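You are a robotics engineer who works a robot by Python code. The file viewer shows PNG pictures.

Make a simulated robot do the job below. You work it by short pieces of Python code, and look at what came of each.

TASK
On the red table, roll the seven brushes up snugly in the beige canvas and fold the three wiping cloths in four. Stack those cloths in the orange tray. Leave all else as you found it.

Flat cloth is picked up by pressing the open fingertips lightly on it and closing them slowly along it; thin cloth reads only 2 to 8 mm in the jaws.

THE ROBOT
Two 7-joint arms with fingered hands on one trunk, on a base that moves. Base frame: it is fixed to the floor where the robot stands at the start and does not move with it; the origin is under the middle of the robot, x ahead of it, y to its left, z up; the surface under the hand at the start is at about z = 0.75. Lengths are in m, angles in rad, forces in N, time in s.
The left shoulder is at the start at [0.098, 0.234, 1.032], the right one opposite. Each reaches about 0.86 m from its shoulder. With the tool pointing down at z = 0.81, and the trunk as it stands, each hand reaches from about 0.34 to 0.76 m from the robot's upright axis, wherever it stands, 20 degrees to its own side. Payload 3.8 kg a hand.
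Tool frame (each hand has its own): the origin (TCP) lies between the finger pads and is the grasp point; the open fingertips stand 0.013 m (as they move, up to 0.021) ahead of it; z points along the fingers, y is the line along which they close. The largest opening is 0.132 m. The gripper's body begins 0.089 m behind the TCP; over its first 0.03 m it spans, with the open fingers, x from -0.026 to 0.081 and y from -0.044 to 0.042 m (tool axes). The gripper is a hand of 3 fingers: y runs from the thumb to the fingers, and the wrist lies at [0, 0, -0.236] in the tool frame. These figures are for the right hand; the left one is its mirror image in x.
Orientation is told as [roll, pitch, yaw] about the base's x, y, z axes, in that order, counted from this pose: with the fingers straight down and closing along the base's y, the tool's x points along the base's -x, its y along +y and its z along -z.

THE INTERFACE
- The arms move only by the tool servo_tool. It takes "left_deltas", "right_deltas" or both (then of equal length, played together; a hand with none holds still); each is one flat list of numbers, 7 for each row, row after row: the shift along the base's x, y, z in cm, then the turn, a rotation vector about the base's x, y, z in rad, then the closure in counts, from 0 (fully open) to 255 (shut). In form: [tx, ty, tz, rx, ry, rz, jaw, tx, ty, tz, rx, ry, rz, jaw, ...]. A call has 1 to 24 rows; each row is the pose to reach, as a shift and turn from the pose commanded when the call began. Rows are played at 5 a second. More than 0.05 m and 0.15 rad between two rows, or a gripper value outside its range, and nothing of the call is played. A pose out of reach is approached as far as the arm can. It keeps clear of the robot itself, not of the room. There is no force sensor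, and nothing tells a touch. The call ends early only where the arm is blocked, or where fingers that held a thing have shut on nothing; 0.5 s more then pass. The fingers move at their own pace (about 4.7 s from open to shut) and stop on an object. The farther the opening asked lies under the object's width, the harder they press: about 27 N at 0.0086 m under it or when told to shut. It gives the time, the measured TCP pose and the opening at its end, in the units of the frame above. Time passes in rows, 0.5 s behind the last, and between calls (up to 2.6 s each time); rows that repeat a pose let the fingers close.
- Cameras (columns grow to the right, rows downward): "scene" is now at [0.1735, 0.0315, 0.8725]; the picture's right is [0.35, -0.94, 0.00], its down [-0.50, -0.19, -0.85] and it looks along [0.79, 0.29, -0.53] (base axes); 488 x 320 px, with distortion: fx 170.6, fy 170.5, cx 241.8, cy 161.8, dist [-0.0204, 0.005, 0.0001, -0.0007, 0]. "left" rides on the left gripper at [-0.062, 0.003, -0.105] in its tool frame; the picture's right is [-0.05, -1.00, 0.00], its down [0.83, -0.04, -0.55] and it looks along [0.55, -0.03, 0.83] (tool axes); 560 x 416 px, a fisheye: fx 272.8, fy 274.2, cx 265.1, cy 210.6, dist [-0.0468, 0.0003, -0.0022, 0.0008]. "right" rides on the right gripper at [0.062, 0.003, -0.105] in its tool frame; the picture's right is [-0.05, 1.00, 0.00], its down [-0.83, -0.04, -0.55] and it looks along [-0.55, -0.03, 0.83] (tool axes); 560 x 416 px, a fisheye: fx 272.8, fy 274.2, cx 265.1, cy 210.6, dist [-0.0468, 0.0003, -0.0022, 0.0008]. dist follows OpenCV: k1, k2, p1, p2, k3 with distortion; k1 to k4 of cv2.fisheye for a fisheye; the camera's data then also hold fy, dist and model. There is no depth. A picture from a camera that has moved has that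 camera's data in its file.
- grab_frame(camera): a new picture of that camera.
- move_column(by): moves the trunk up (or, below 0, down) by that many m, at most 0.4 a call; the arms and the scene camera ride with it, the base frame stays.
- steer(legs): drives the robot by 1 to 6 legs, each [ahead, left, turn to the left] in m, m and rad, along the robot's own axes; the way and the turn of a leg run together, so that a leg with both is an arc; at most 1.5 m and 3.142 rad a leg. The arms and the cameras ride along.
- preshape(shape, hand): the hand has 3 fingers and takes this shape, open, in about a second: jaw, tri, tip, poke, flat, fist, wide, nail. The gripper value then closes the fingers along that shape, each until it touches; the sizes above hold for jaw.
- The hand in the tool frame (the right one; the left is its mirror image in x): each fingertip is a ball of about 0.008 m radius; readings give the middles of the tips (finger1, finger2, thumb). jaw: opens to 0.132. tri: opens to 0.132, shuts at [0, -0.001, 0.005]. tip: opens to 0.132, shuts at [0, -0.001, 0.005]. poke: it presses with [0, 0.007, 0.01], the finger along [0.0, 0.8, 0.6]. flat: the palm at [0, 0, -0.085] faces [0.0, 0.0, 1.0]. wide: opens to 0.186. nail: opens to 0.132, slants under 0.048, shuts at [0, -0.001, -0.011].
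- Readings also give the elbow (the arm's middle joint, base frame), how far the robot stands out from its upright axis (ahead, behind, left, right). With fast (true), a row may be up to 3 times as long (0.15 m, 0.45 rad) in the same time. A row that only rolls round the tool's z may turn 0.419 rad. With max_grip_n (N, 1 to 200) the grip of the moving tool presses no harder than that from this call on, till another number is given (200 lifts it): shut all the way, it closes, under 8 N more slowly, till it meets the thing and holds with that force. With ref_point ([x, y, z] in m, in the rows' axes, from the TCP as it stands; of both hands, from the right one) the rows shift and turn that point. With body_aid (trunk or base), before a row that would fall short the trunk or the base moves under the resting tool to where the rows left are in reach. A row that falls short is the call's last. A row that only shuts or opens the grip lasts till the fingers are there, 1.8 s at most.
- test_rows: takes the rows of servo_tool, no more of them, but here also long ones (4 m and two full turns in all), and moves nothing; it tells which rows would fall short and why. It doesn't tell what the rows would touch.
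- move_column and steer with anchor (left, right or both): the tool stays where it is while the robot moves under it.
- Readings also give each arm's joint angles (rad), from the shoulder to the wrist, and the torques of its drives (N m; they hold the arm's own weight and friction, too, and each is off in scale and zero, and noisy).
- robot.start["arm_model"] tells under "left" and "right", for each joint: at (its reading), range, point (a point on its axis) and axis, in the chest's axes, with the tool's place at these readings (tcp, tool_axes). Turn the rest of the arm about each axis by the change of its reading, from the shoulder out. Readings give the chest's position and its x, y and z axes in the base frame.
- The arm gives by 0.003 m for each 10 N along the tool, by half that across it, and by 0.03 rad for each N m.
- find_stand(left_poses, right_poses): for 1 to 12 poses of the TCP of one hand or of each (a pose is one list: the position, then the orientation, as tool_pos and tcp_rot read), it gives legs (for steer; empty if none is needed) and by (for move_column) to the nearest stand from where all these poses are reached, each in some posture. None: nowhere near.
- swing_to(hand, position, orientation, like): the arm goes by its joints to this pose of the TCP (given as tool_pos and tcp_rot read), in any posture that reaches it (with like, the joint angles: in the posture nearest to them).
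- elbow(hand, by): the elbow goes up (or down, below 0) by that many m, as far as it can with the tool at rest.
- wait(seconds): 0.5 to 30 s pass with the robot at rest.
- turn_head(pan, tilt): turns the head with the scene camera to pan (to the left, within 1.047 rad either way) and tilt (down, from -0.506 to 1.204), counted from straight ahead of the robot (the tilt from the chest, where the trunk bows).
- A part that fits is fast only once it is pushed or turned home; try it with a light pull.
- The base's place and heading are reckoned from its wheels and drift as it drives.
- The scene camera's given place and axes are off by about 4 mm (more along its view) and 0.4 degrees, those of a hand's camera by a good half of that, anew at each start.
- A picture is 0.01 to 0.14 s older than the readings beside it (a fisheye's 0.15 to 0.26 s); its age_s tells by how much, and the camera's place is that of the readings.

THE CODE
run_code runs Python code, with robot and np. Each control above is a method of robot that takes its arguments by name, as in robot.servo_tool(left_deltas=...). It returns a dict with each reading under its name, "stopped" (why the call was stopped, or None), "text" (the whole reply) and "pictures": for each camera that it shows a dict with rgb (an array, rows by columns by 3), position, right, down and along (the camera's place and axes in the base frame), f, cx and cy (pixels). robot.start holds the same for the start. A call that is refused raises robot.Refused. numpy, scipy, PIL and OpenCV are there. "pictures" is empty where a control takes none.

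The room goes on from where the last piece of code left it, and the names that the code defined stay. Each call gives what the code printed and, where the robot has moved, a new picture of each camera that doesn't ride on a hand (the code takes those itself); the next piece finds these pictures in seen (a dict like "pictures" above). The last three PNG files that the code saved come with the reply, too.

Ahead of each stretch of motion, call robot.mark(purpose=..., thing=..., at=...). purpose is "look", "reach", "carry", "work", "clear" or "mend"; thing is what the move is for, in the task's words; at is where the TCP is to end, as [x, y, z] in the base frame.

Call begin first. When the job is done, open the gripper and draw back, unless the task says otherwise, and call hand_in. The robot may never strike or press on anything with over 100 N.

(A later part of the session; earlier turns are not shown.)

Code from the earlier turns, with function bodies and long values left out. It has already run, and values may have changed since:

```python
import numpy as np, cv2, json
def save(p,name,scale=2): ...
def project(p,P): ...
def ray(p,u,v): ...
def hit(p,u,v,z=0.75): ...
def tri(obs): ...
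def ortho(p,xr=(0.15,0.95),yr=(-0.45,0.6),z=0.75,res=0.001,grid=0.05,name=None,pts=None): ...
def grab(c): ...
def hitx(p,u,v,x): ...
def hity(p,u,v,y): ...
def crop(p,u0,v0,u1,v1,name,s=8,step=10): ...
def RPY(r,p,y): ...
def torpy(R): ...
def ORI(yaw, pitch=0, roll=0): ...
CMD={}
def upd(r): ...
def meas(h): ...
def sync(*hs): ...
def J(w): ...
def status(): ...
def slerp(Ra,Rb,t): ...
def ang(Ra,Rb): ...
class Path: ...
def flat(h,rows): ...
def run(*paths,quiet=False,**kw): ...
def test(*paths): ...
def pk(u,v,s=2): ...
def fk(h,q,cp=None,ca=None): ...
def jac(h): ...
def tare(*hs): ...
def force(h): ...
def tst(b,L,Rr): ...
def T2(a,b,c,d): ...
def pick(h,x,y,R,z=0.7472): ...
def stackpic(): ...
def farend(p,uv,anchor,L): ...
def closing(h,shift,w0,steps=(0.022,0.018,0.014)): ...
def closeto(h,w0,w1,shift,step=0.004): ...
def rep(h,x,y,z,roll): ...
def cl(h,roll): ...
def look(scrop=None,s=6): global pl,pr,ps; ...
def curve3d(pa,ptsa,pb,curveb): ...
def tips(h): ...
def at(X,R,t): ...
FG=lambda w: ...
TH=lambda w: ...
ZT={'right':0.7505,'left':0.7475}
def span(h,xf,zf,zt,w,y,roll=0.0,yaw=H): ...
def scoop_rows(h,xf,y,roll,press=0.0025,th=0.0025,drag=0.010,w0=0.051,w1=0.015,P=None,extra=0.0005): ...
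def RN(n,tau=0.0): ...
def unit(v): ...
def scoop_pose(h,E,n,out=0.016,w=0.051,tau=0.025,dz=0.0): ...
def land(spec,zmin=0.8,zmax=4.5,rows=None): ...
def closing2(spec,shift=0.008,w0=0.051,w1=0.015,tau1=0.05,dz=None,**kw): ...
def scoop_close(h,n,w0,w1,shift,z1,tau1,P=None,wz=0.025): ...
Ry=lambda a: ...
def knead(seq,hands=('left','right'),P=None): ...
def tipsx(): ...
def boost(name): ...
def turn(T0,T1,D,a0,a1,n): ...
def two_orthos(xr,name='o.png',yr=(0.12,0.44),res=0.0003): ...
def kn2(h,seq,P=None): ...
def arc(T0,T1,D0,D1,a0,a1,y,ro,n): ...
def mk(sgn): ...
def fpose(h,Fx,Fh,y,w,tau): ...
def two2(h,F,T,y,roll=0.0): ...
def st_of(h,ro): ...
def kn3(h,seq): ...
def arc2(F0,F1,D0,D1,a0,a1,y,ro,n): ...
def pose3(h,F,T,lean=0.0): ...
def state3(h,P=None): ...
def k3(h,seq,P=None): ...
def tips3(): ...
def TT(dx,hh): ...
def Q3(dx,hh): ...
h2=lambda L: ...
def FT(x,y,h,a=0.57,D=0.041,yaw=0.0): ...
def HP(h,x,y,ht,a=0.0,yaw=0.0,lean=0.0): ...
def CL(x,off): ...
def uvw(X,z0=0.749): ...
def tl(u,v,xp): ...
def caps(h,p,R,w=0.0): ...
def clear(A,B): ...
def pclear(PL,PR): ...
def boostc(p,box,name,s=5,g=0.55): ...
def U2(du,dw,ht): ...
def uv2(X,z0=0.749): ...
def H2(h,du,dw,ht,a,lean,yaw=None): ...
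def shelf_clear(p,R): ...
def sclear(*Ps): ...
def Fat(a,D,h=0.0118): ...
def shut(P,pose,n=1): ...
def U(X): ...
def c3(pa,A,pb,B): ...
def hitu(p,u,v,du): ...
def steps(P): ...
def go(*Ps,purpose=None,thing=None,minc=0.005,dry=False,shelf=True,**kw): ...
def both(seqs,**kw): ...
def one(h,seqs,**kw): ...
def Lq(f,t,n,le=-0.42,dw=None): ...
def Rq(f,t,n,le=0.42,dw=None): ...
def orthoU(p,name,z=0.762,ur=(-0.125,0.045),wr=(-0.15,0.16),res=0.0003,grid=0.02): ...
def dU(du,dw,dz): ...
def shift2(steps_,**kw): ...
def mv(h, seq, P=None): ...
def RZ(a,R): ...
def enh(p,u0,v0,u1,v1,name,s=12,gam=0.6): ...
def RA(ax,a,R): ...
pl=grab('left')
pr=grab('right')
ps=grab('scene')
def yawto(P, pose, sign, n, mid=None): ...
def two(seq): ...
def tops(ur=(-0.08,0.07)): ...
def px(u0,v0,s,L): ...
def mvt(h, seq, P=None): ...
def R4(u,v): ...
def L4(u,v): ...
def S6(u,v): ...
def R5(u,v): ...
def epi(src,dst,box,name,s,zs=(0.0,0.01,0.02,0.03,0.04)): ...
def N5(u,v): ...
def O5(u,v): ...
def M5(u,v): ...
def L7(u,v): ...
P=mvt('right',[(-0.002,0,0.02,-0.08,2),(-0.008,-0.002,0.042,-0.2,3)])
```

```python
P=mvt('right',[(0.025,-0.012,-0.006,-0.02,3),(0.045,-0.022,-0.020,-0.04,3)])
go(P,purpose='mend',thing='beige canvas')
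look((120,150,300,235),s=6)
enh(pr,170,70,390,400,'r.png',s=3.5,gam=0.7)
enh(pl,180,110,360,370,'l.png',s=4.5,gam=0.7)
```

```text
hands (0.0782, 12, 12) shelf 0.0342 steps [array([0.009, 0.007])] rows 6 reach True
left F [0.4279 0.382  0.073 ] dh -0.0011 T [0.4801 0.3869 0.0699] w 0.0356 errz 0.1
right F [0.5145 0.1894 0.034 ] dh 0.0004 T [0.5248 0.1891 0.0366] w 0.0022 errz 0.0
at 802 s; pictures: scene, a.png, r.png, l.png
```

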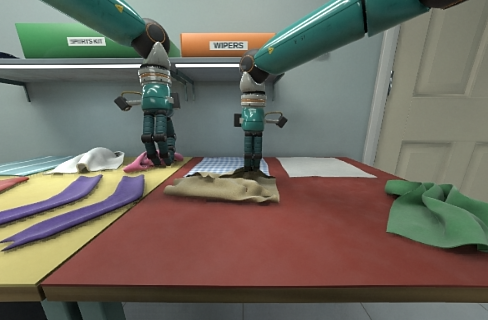

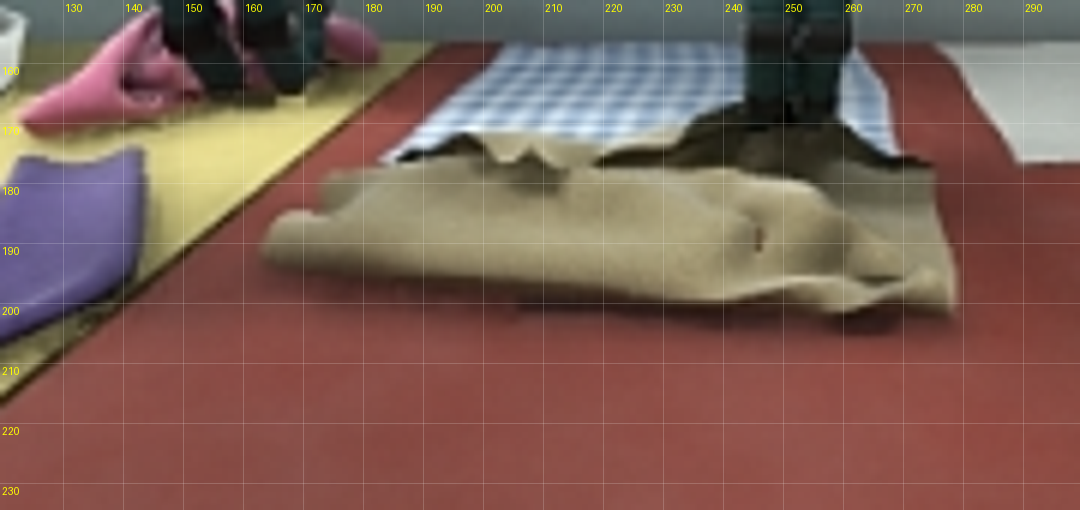

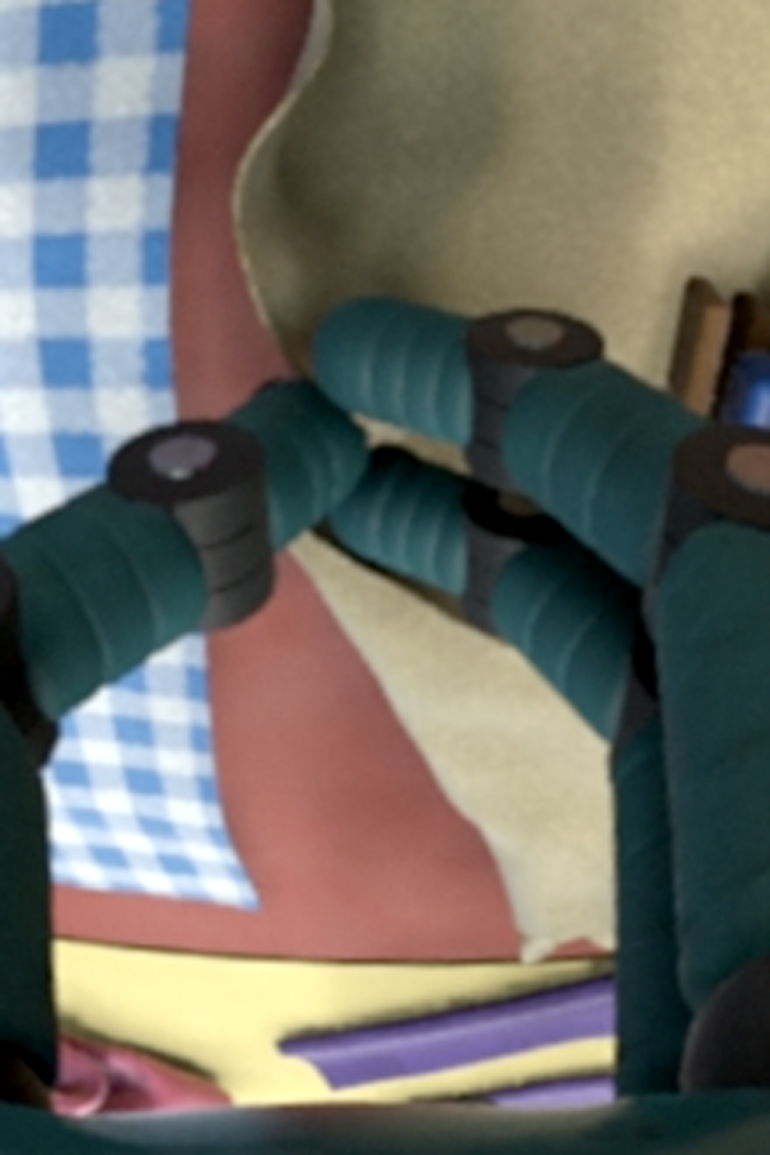

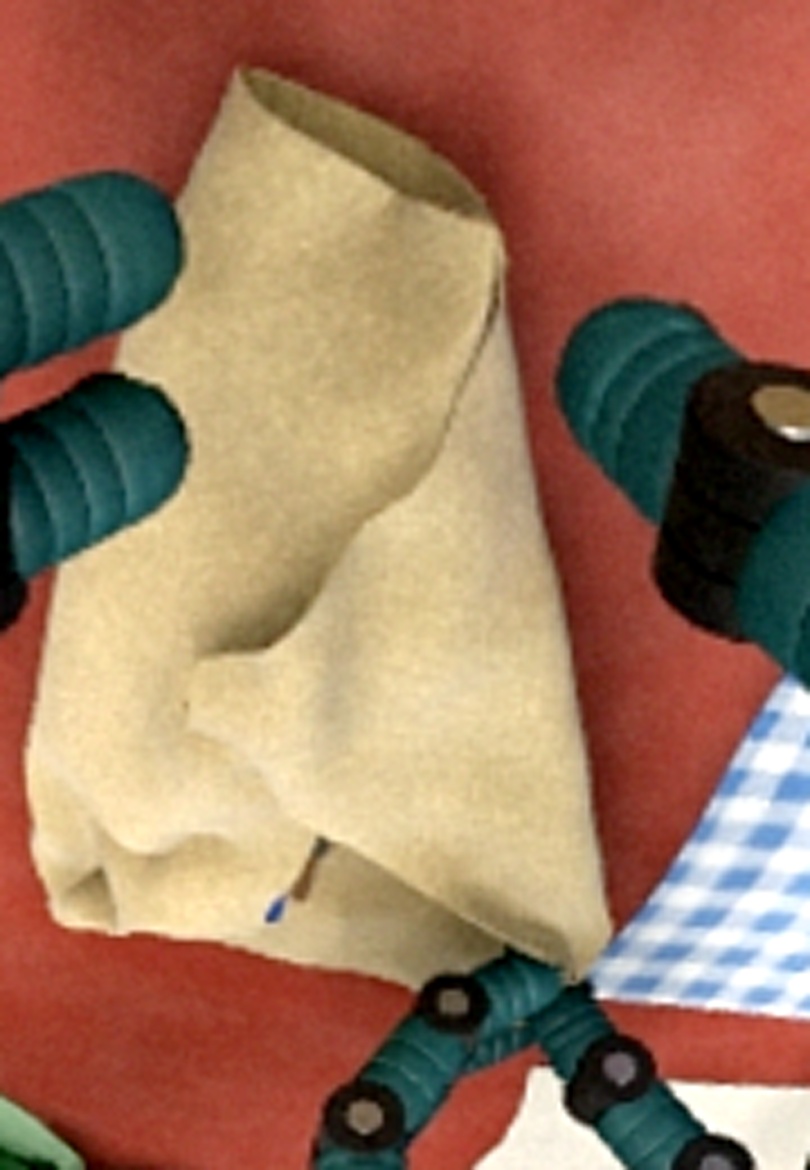

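```python
def L45(u,v): return (pl,180+u/4.5-0.39,110+v/4.5-0.39)
src=[L45(187,712),L45(197,660),L45(275,645),L45(365,520),L45(435,455),L45(300,830)]
for o in src: print([ (hit(*o,0.75+z)[:2]).round(3).tolist() for z in (0.02,0.03,0.04)])
epi(src,ps,(170,160,235,195),'a.png',17,zs=(0.02,0.03,0.04,0.05))
ortho(pl,xr=(0.37,0.54),yr=(0.15,0.42),z=0.78,res=0.00027,grid=0.02,name='l.png')
```

```text
[[0.427, 0.266], [0.428, 0.278], [0.43, 0.291]]
[[0.428, 0.282], [0.43, 0.293], [0.431, 0.304]]
[[0.442, 0.29], [0.443, 0.3], [0.444, 0.311]]
[[0.455, 0.323], [0.455, 0.331], [0.454, 0.34]]
[[0.464, 0.339], [0.463, 0.346], [0.462, 0.353]]
[[0.453, 0.233], [0.453, 0.247], [0.453, 0.261]]
at 802 s; pictures: a.png, l.png
```

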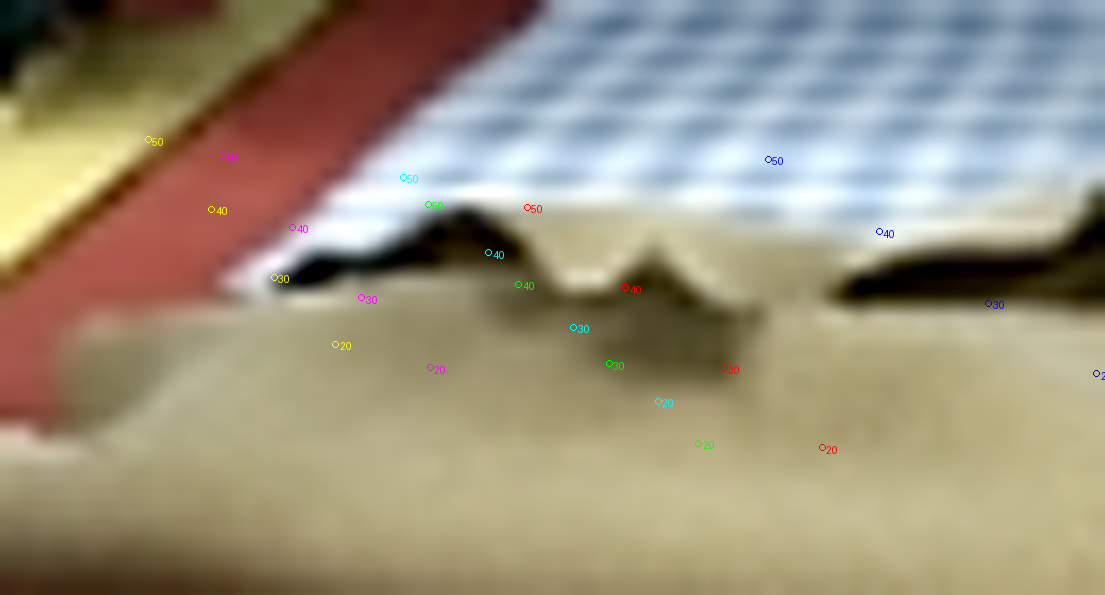

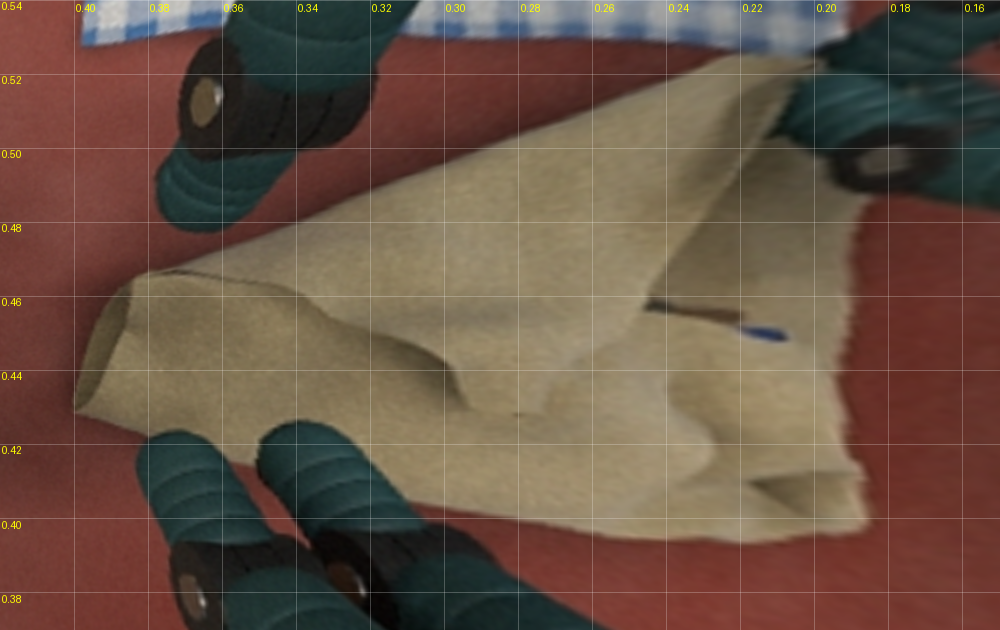

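```python
P=Path('left'); p,R,j=pose3('left',(0.431,0.337,0.046),(0.475,0.312,0.064),0.2)
P.to(p,R,j,n=5)
k3('left',[((0.434,0.335,0.037),(0.478,0.310,0.056),0.2,2)],P)
go(P,purpose='reach',thing='beige canvas')
look((150,150,280,215),s=8)
enh(pl,190,130,370,330,'l.png',s=5,gam=0.8)
```

```text
hands (0.0751, 7, 12) shelf 0.0837 steps [array([0.012, 0.152])] rows 7 reach True
NOT RUN
at 802 s; pictures: scene, r.png, a.png, l.png
```

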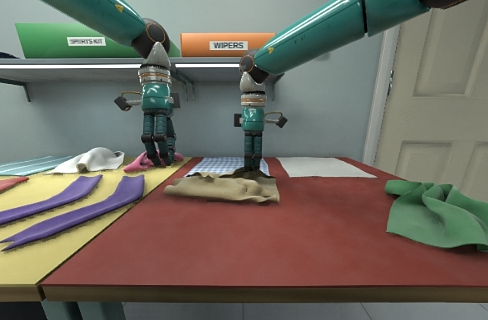

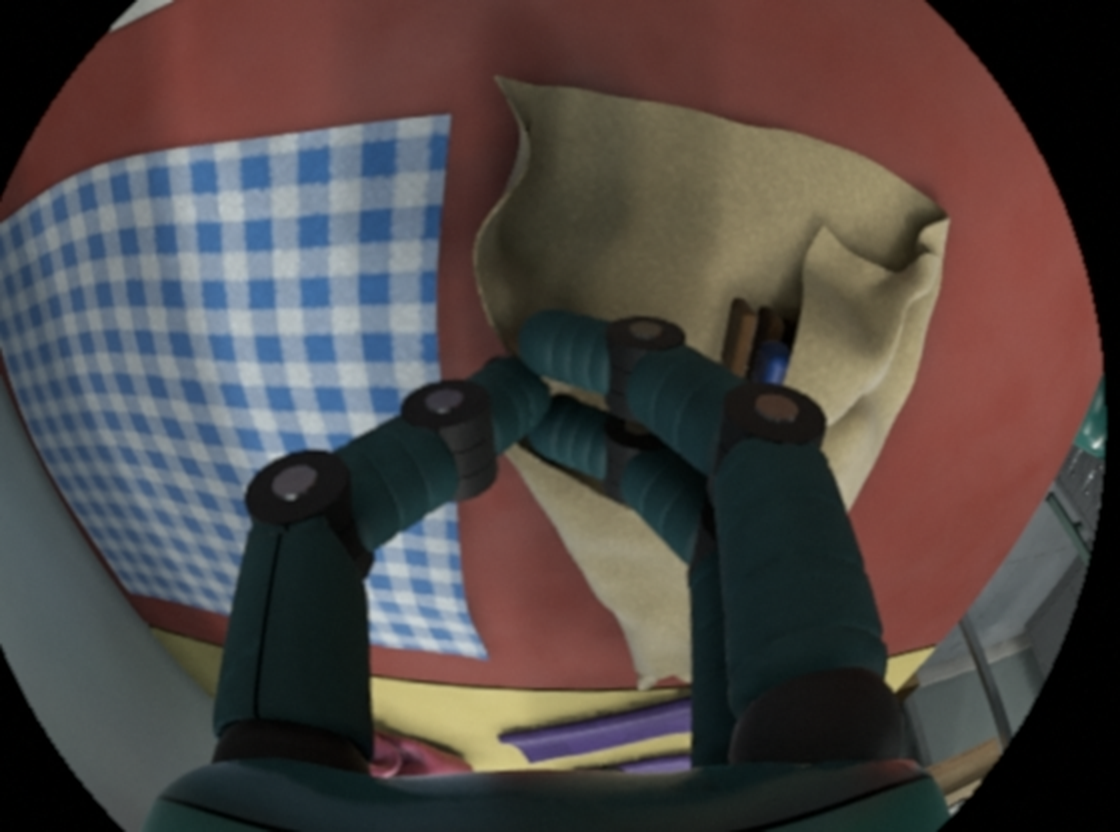

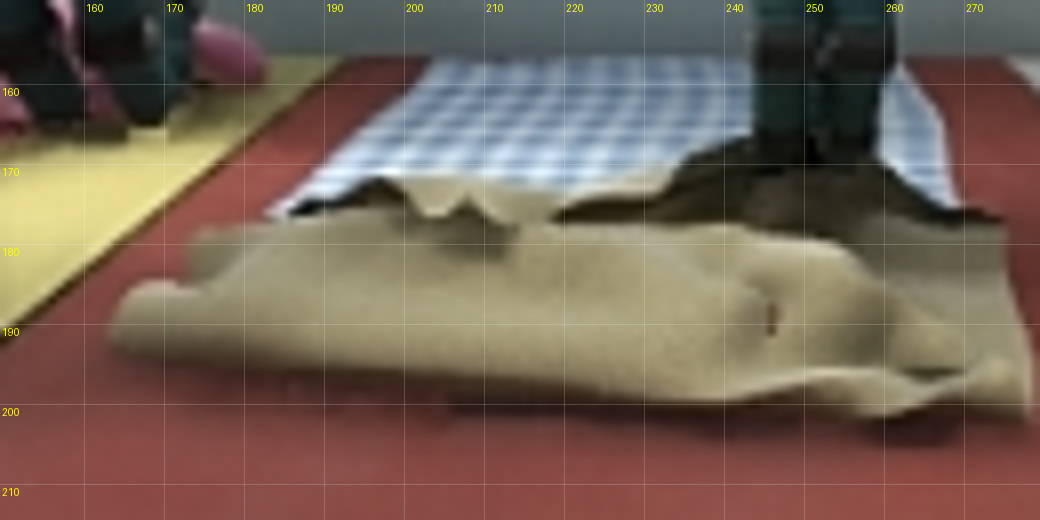

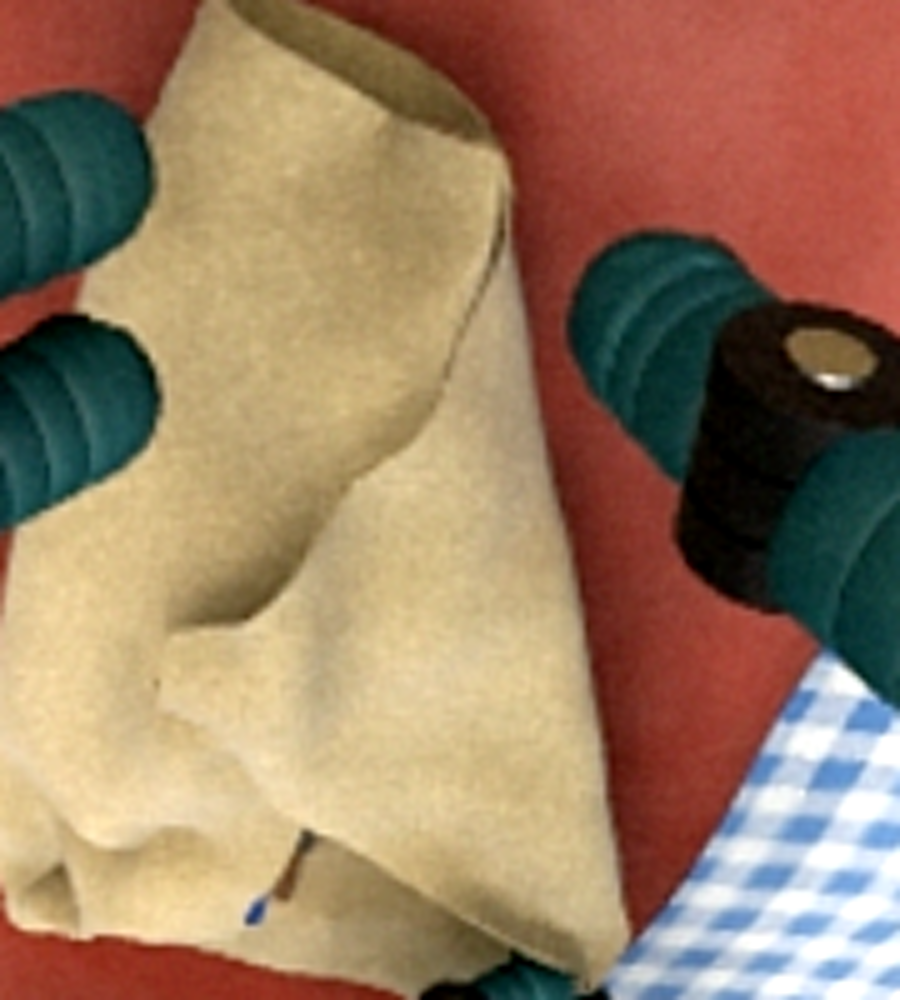

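```python
P=Path('left'); p,R,j=pose3('left',(0.431,0.337,0.046),(0.475,0.312,0.064),0.2)
P.to(p,R,j,n=6)
k3('left',[((0.434,0.335,0.037),(0.478,0.310,0.056),0.2,2)],P)
go(P,purpose='reach',thing='beige canvas')
look((150,150,280,215),s=8)
enh(pl,190,130,370,330,'l.png',s=5,gam=0.8)
```

```text
hands (0.0751, 7, 12) shelf 0.0813 steps [array([0.01 , 0.127])] rows 8 reach True
left F [0.4346 0.3346 0.0376] dh -0.0044 T [0.4771 0.31   0.056 ] w 0.0358 errz 0.3
right F [0.5142 0.1894 0.0342] dh 0.0004 T [0.5246 0.1891 0.0368] w 0.0022 errz 0.2
at 804 s; pictures: scene, r.png, a.png, l.png
```

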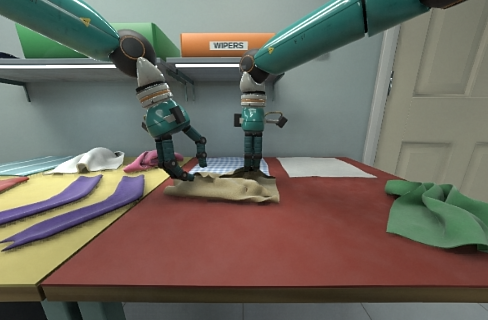

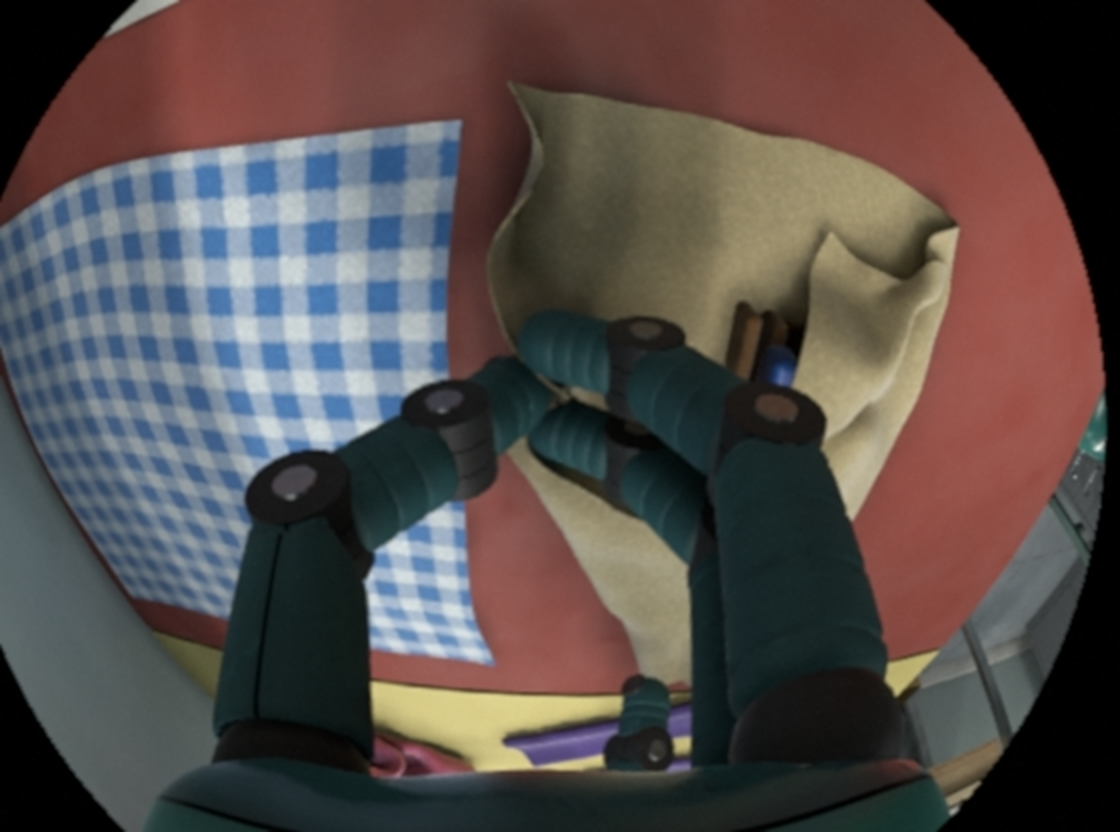

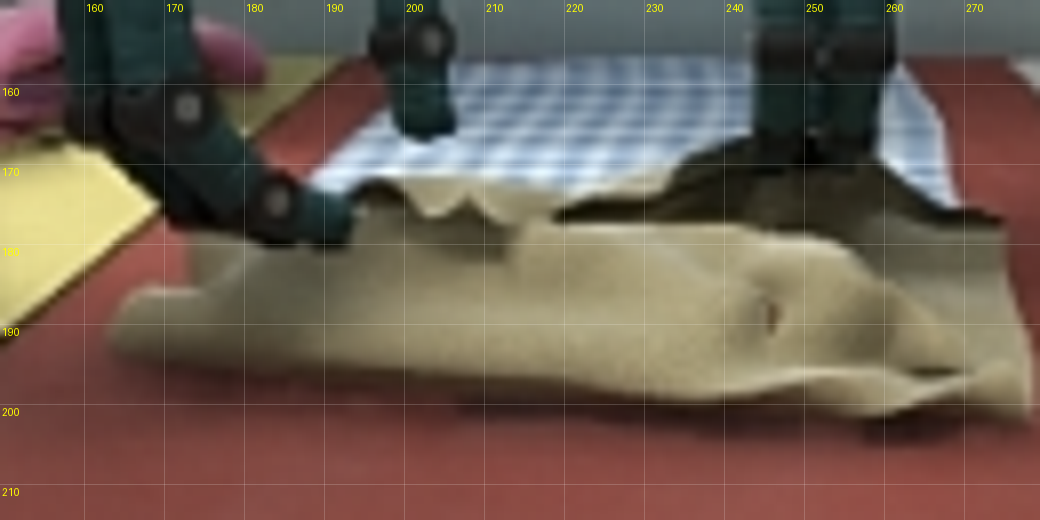

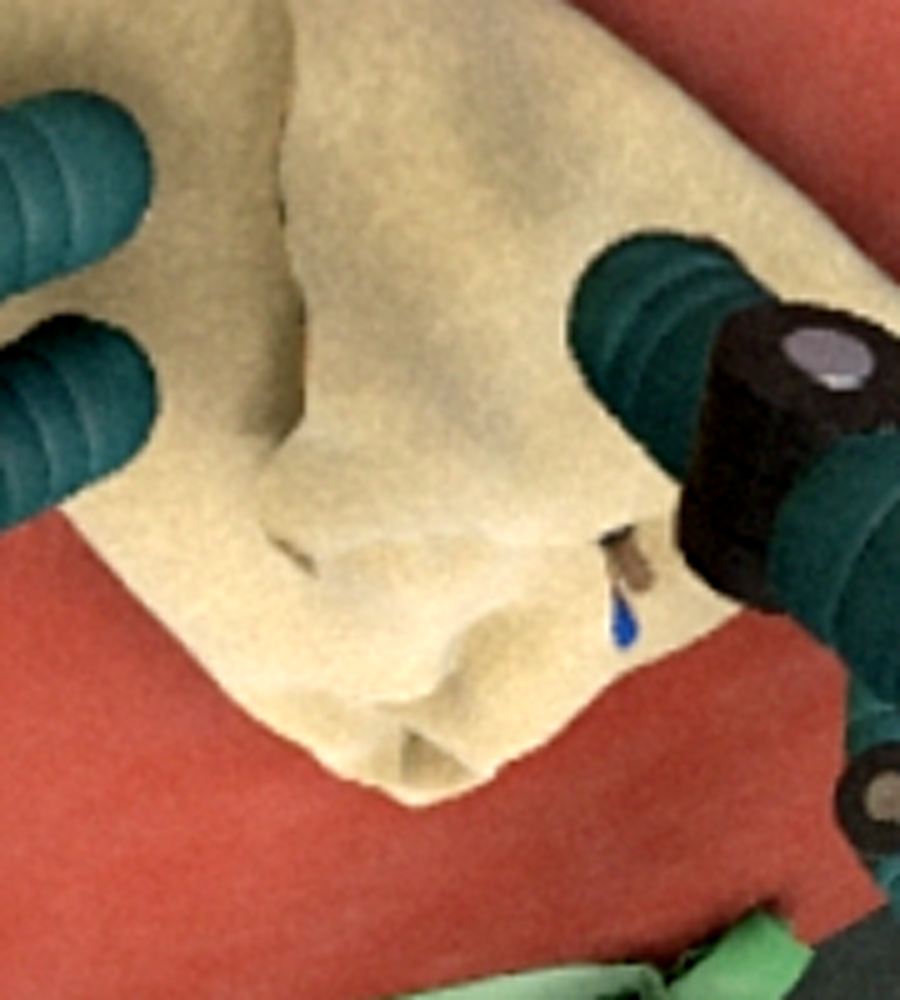

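```python
P=k3('left',[((0.442,0.329,0.0352),(0.482,0.306,0.054),0.2,2),((0.457,0.320,0.0345),(0.487,0.303,0.050),0.2,3)])
go(P,purpose='reach',thing='beige canvas')
look((150,150,280,215),s=8)
enh(pl,190,130,370,330,'l.png',s=5,gam=0.8)
```

```text
hands (0.0708, 8, 12) shelf 0.1246 steps [array([0.004, 0.02 ])] rows 5 reach True
left F [0.457  0.3197 0.0347] dh -0.0055 T [0.4857 0.304  0.05  ] w 0.0214 errz -0.2
right F [0.5142 0.1894 0.0342] dh 0.0004 T [0.5246 0.1891 0.0368] w 0.0022 errz 0.2
at 805 s; pictures: scene, r.png, a.png, l.png
```

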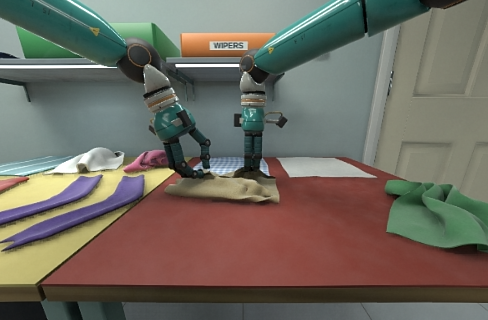

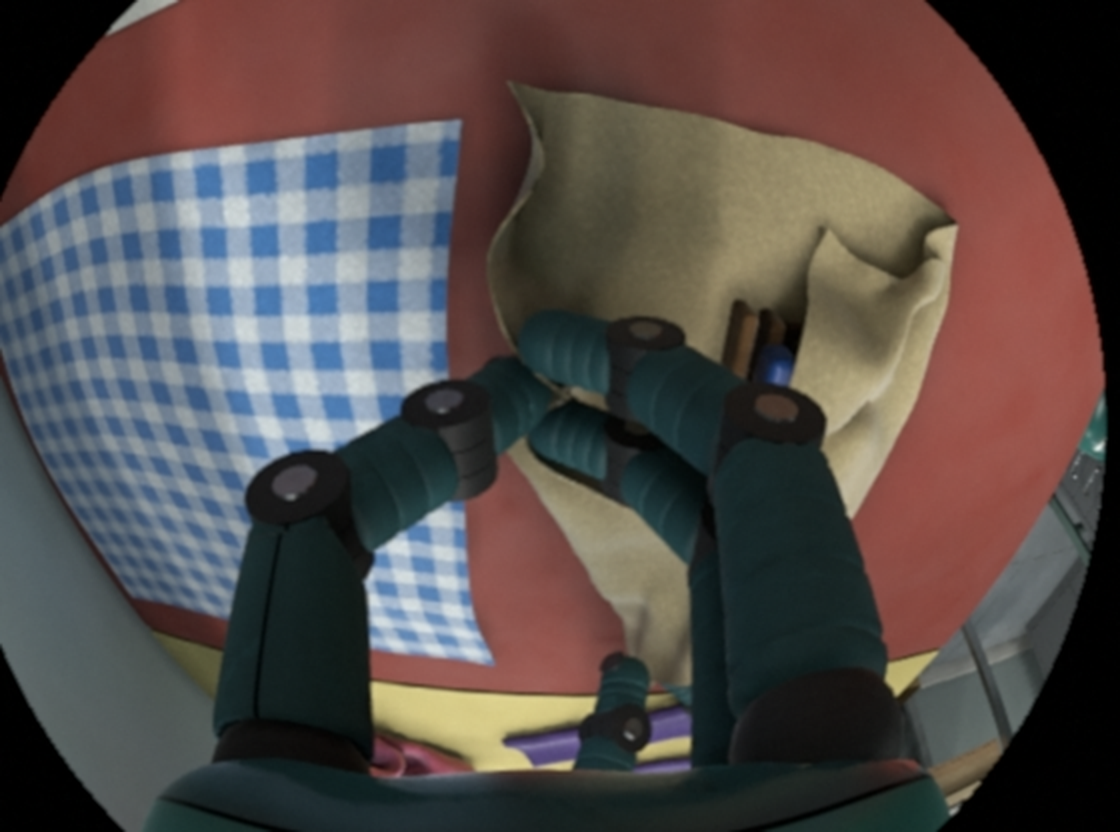

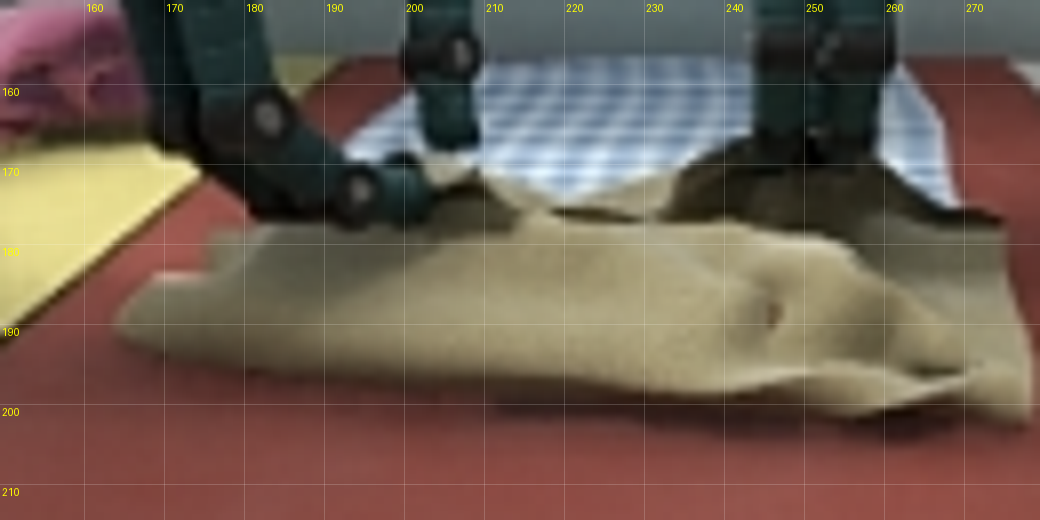

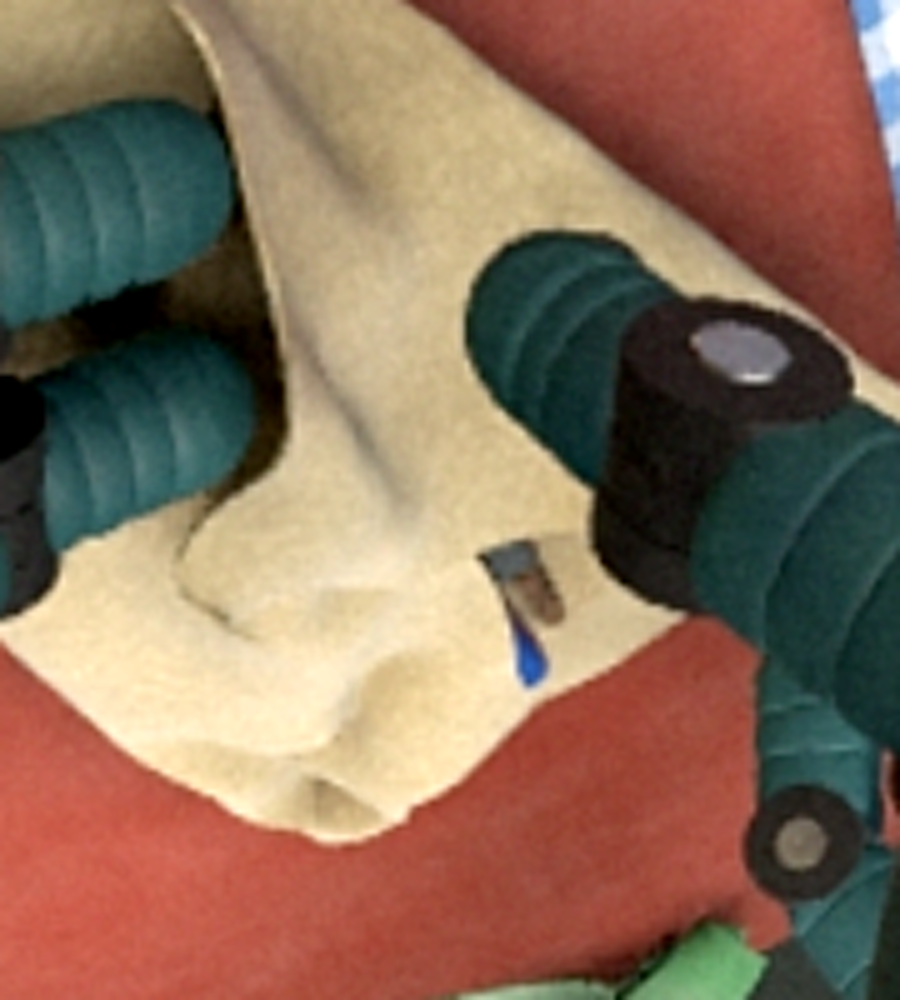

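```python
P=k3('left',[((0.459,0.314,0.0352),(0.489,0.297,0.040),0.15,3),((0.460,0.313,0.0352),(0.480,0.302,0.038),0.15,2)])
P.hold(3,255)
go(P,purpose='reach',thing='beige canvas',max_grip_n=20)
look((150,150,280,215),s=8)
enh(pl,190,130,370,330,'l.png',s=5,gam=0.8)
```

```text
hands (0.0496, 9, 12) shelf 0.0686 steps [array([0.003, 0.105])] rows 8 reach True
left F [0.4652 0.3114 0.0382] dh -0.0035 T [0.473  0.3065 0.041 ] w 0.0041 errz -0.1
right F [0.5145 0.1891 0.034 ] dh 0.0004 T [0.5248 0.1888 0.0366] w 0.0022 errz 0.0
at 808 s; pictures: scene, r.png, a.png, l.png
```

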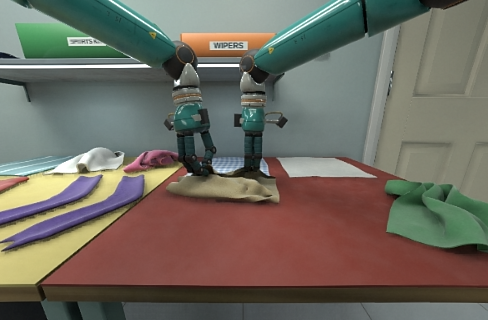

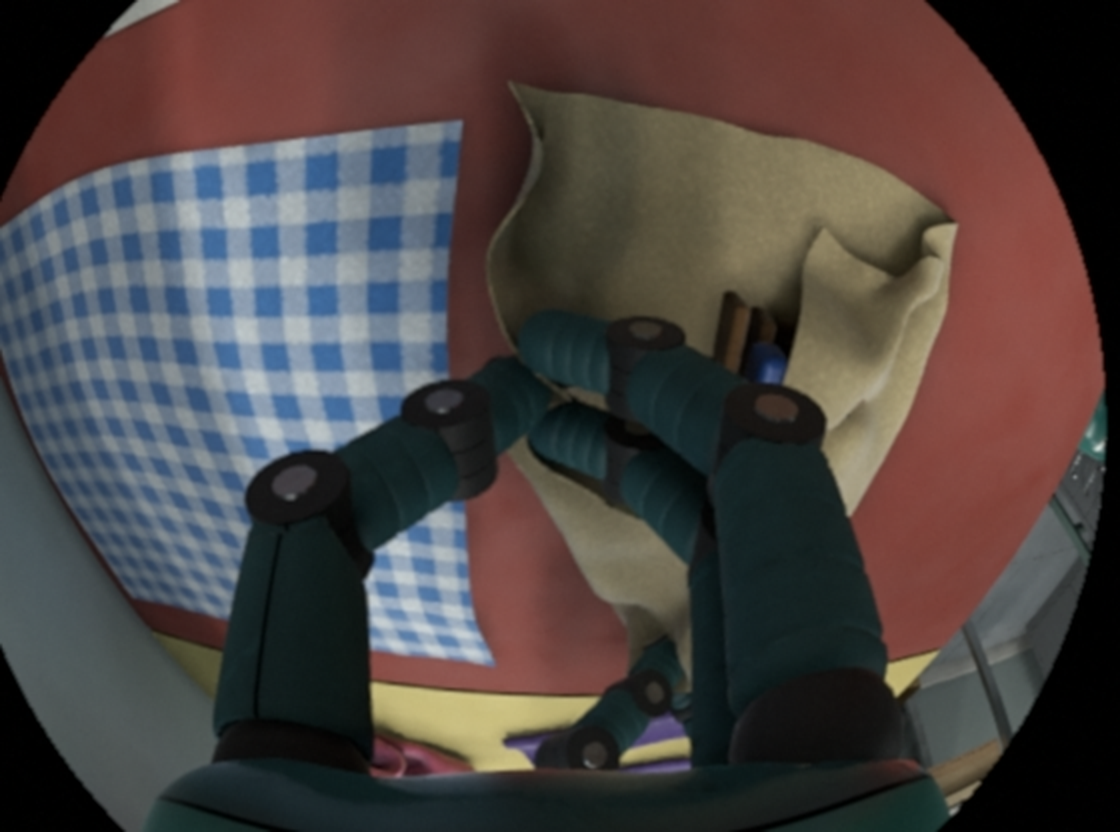

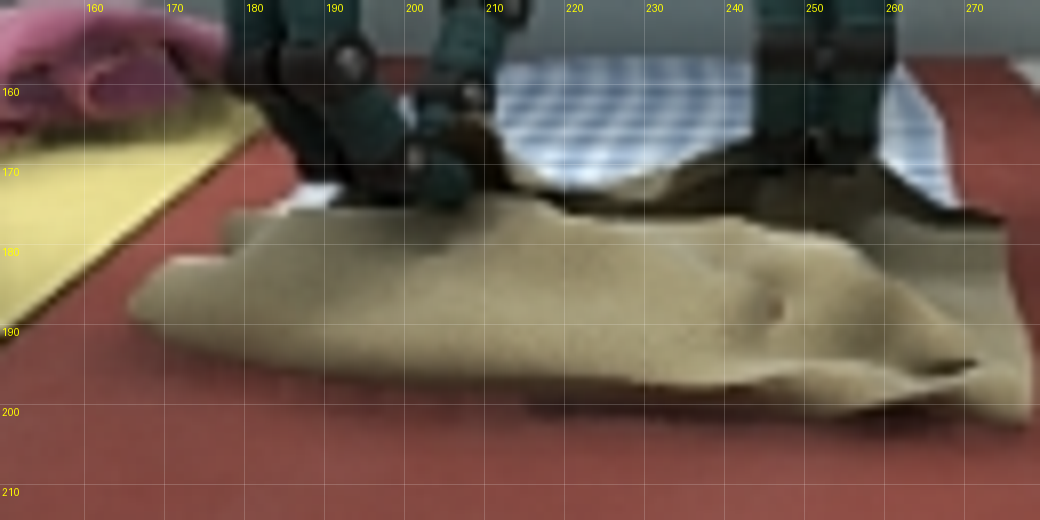

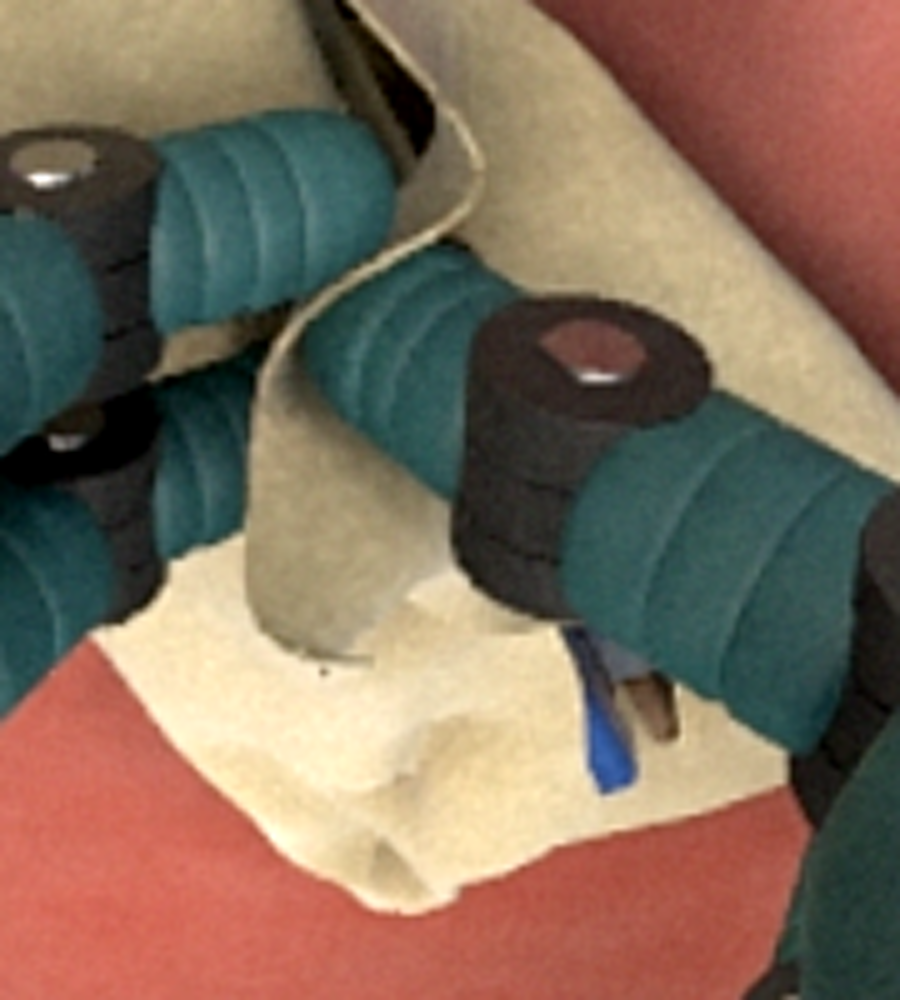

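```python
def PP(h,P=None):
    p,R=(P.p,P.R) if P is not None else CMD[h][:2]
    return p+R@np.array([0,-0.0005,0.0045])-[0,0,ZT[h]]
def pinchto(P,X,R=None,n=None,**k):
    R=P.R if R is None else R
    return P.to(np.array(X,float)+[0,0,ZT[P.h]]-R@np.array([0,-0.0005,0.0045]),R,n=n,**k)
print(PP('left'),PP('right'))
Pl=Path('left'); Pr=Path('right')
Rl=RZ(-0.5,Pl.R); Rr=Pr.R
pinchto(Pr,(0.505,0.205,0.048),n=3); pinchto(Pr,(0.482,0.219,0.058),n=3)
pinchto(Pl,(0.478,0.330,0.060),RZ(-0.25,Pl.R),n=3); pinchto(Pl,(0.478,0.356,0.070),Rl,n=3)
go(Pl,Pr,purpose='work',thing='beige canvas')
look((140,145,290,215),s=7)
```

```text
[0.47000597 0.30753958 0.03684678] [0.52163151 0.18949456 0.03328334]
hands (0.048, 9, 12) shelf 0.0382 steps [array([0.011, 0.083]), array([0.01, 0.  ])] rows 6 reach True
left F [0.4752 0.362  0.0714] dh -0.0035 T [0.479  0.355  0.0745] w 0.004 errz -0.0
right F [0.4758 0.2186 0.0588] dh 0.0004 T [0.4861 0.2183 0.0614] w 0.0022 errz 0.1
at 809 s; pictures: scene, r.png, l.png, a.png
```

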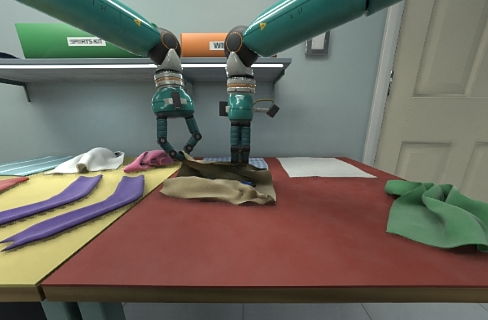

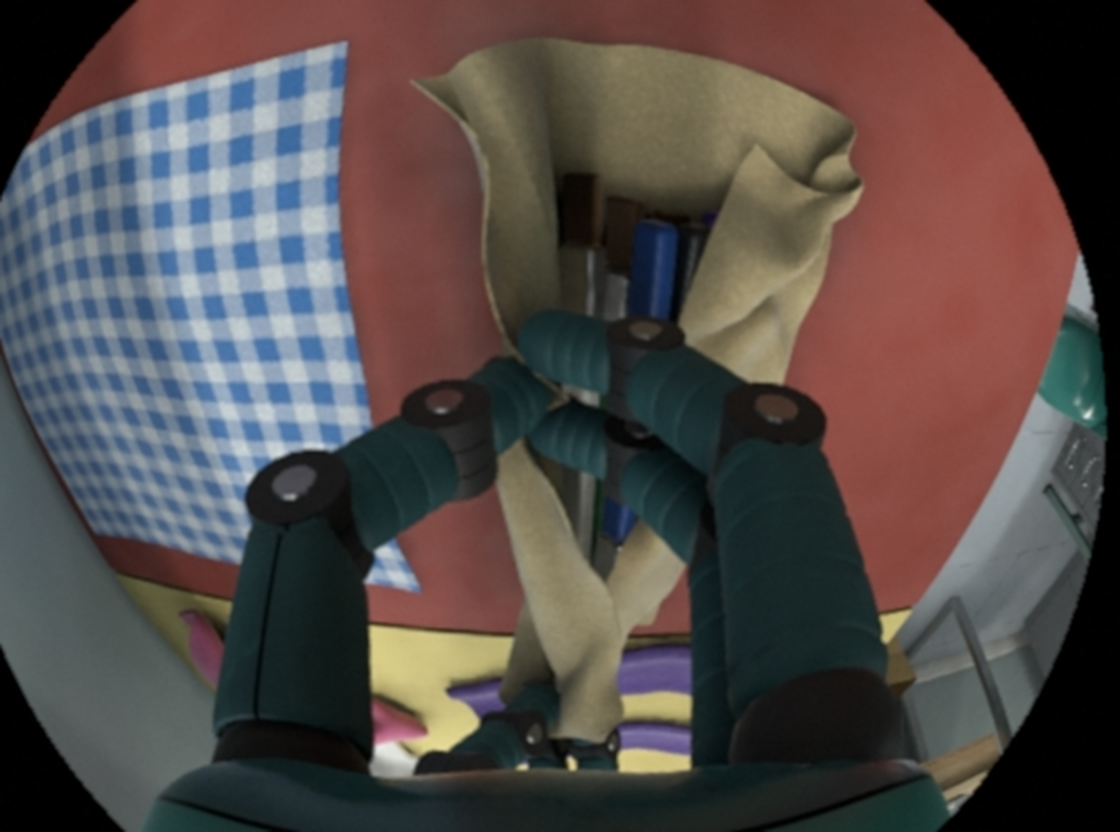

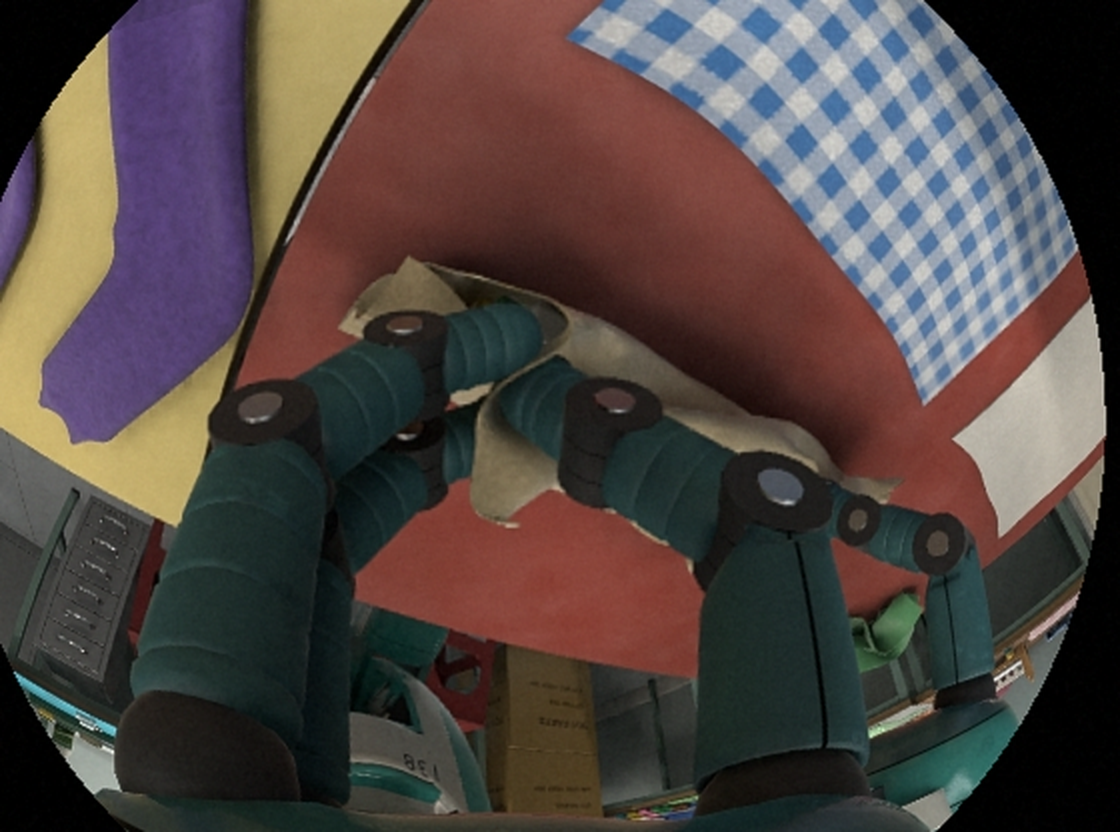

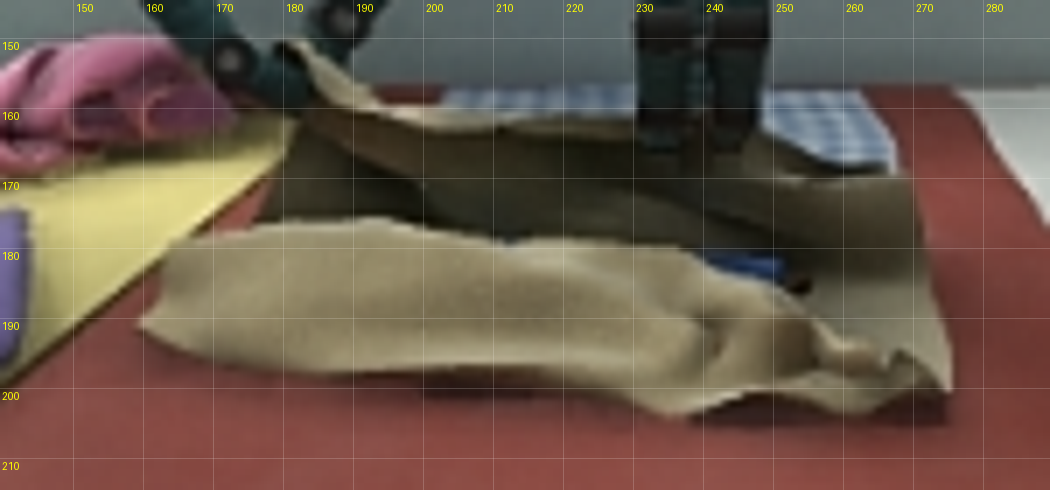

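```python
ortho(pr,xr=(0.36,0.53),yr=(0.11,0.42),z=0.765,res=0.0003,grid=0.02,name='r.png')
enh(pr,230,20,450,220,'a.png',s=5,gam=0.7)
def S7(u,v): return (ps,140+u/7-0.43,145+v/7-0.43)
for u,v in ((140,322),(220,358),(350,372),(550,368),(680,415),(850,413),(950,390)): print('rear',hit(*S7(u,v),0.755).round(3))
```

```text
rear [0.436 0.397 0.755]
rear [0.41  0.361 0.755]
rear [0.401 0.32  0.755]
rear [0.404 0.263 0.755]
rear [0.376 0.225 0.755]
rear [0.377 0.179 0.755]
rear [0.39  0.15  0.755]
at 809 s; pictures: r.png, a.png
```

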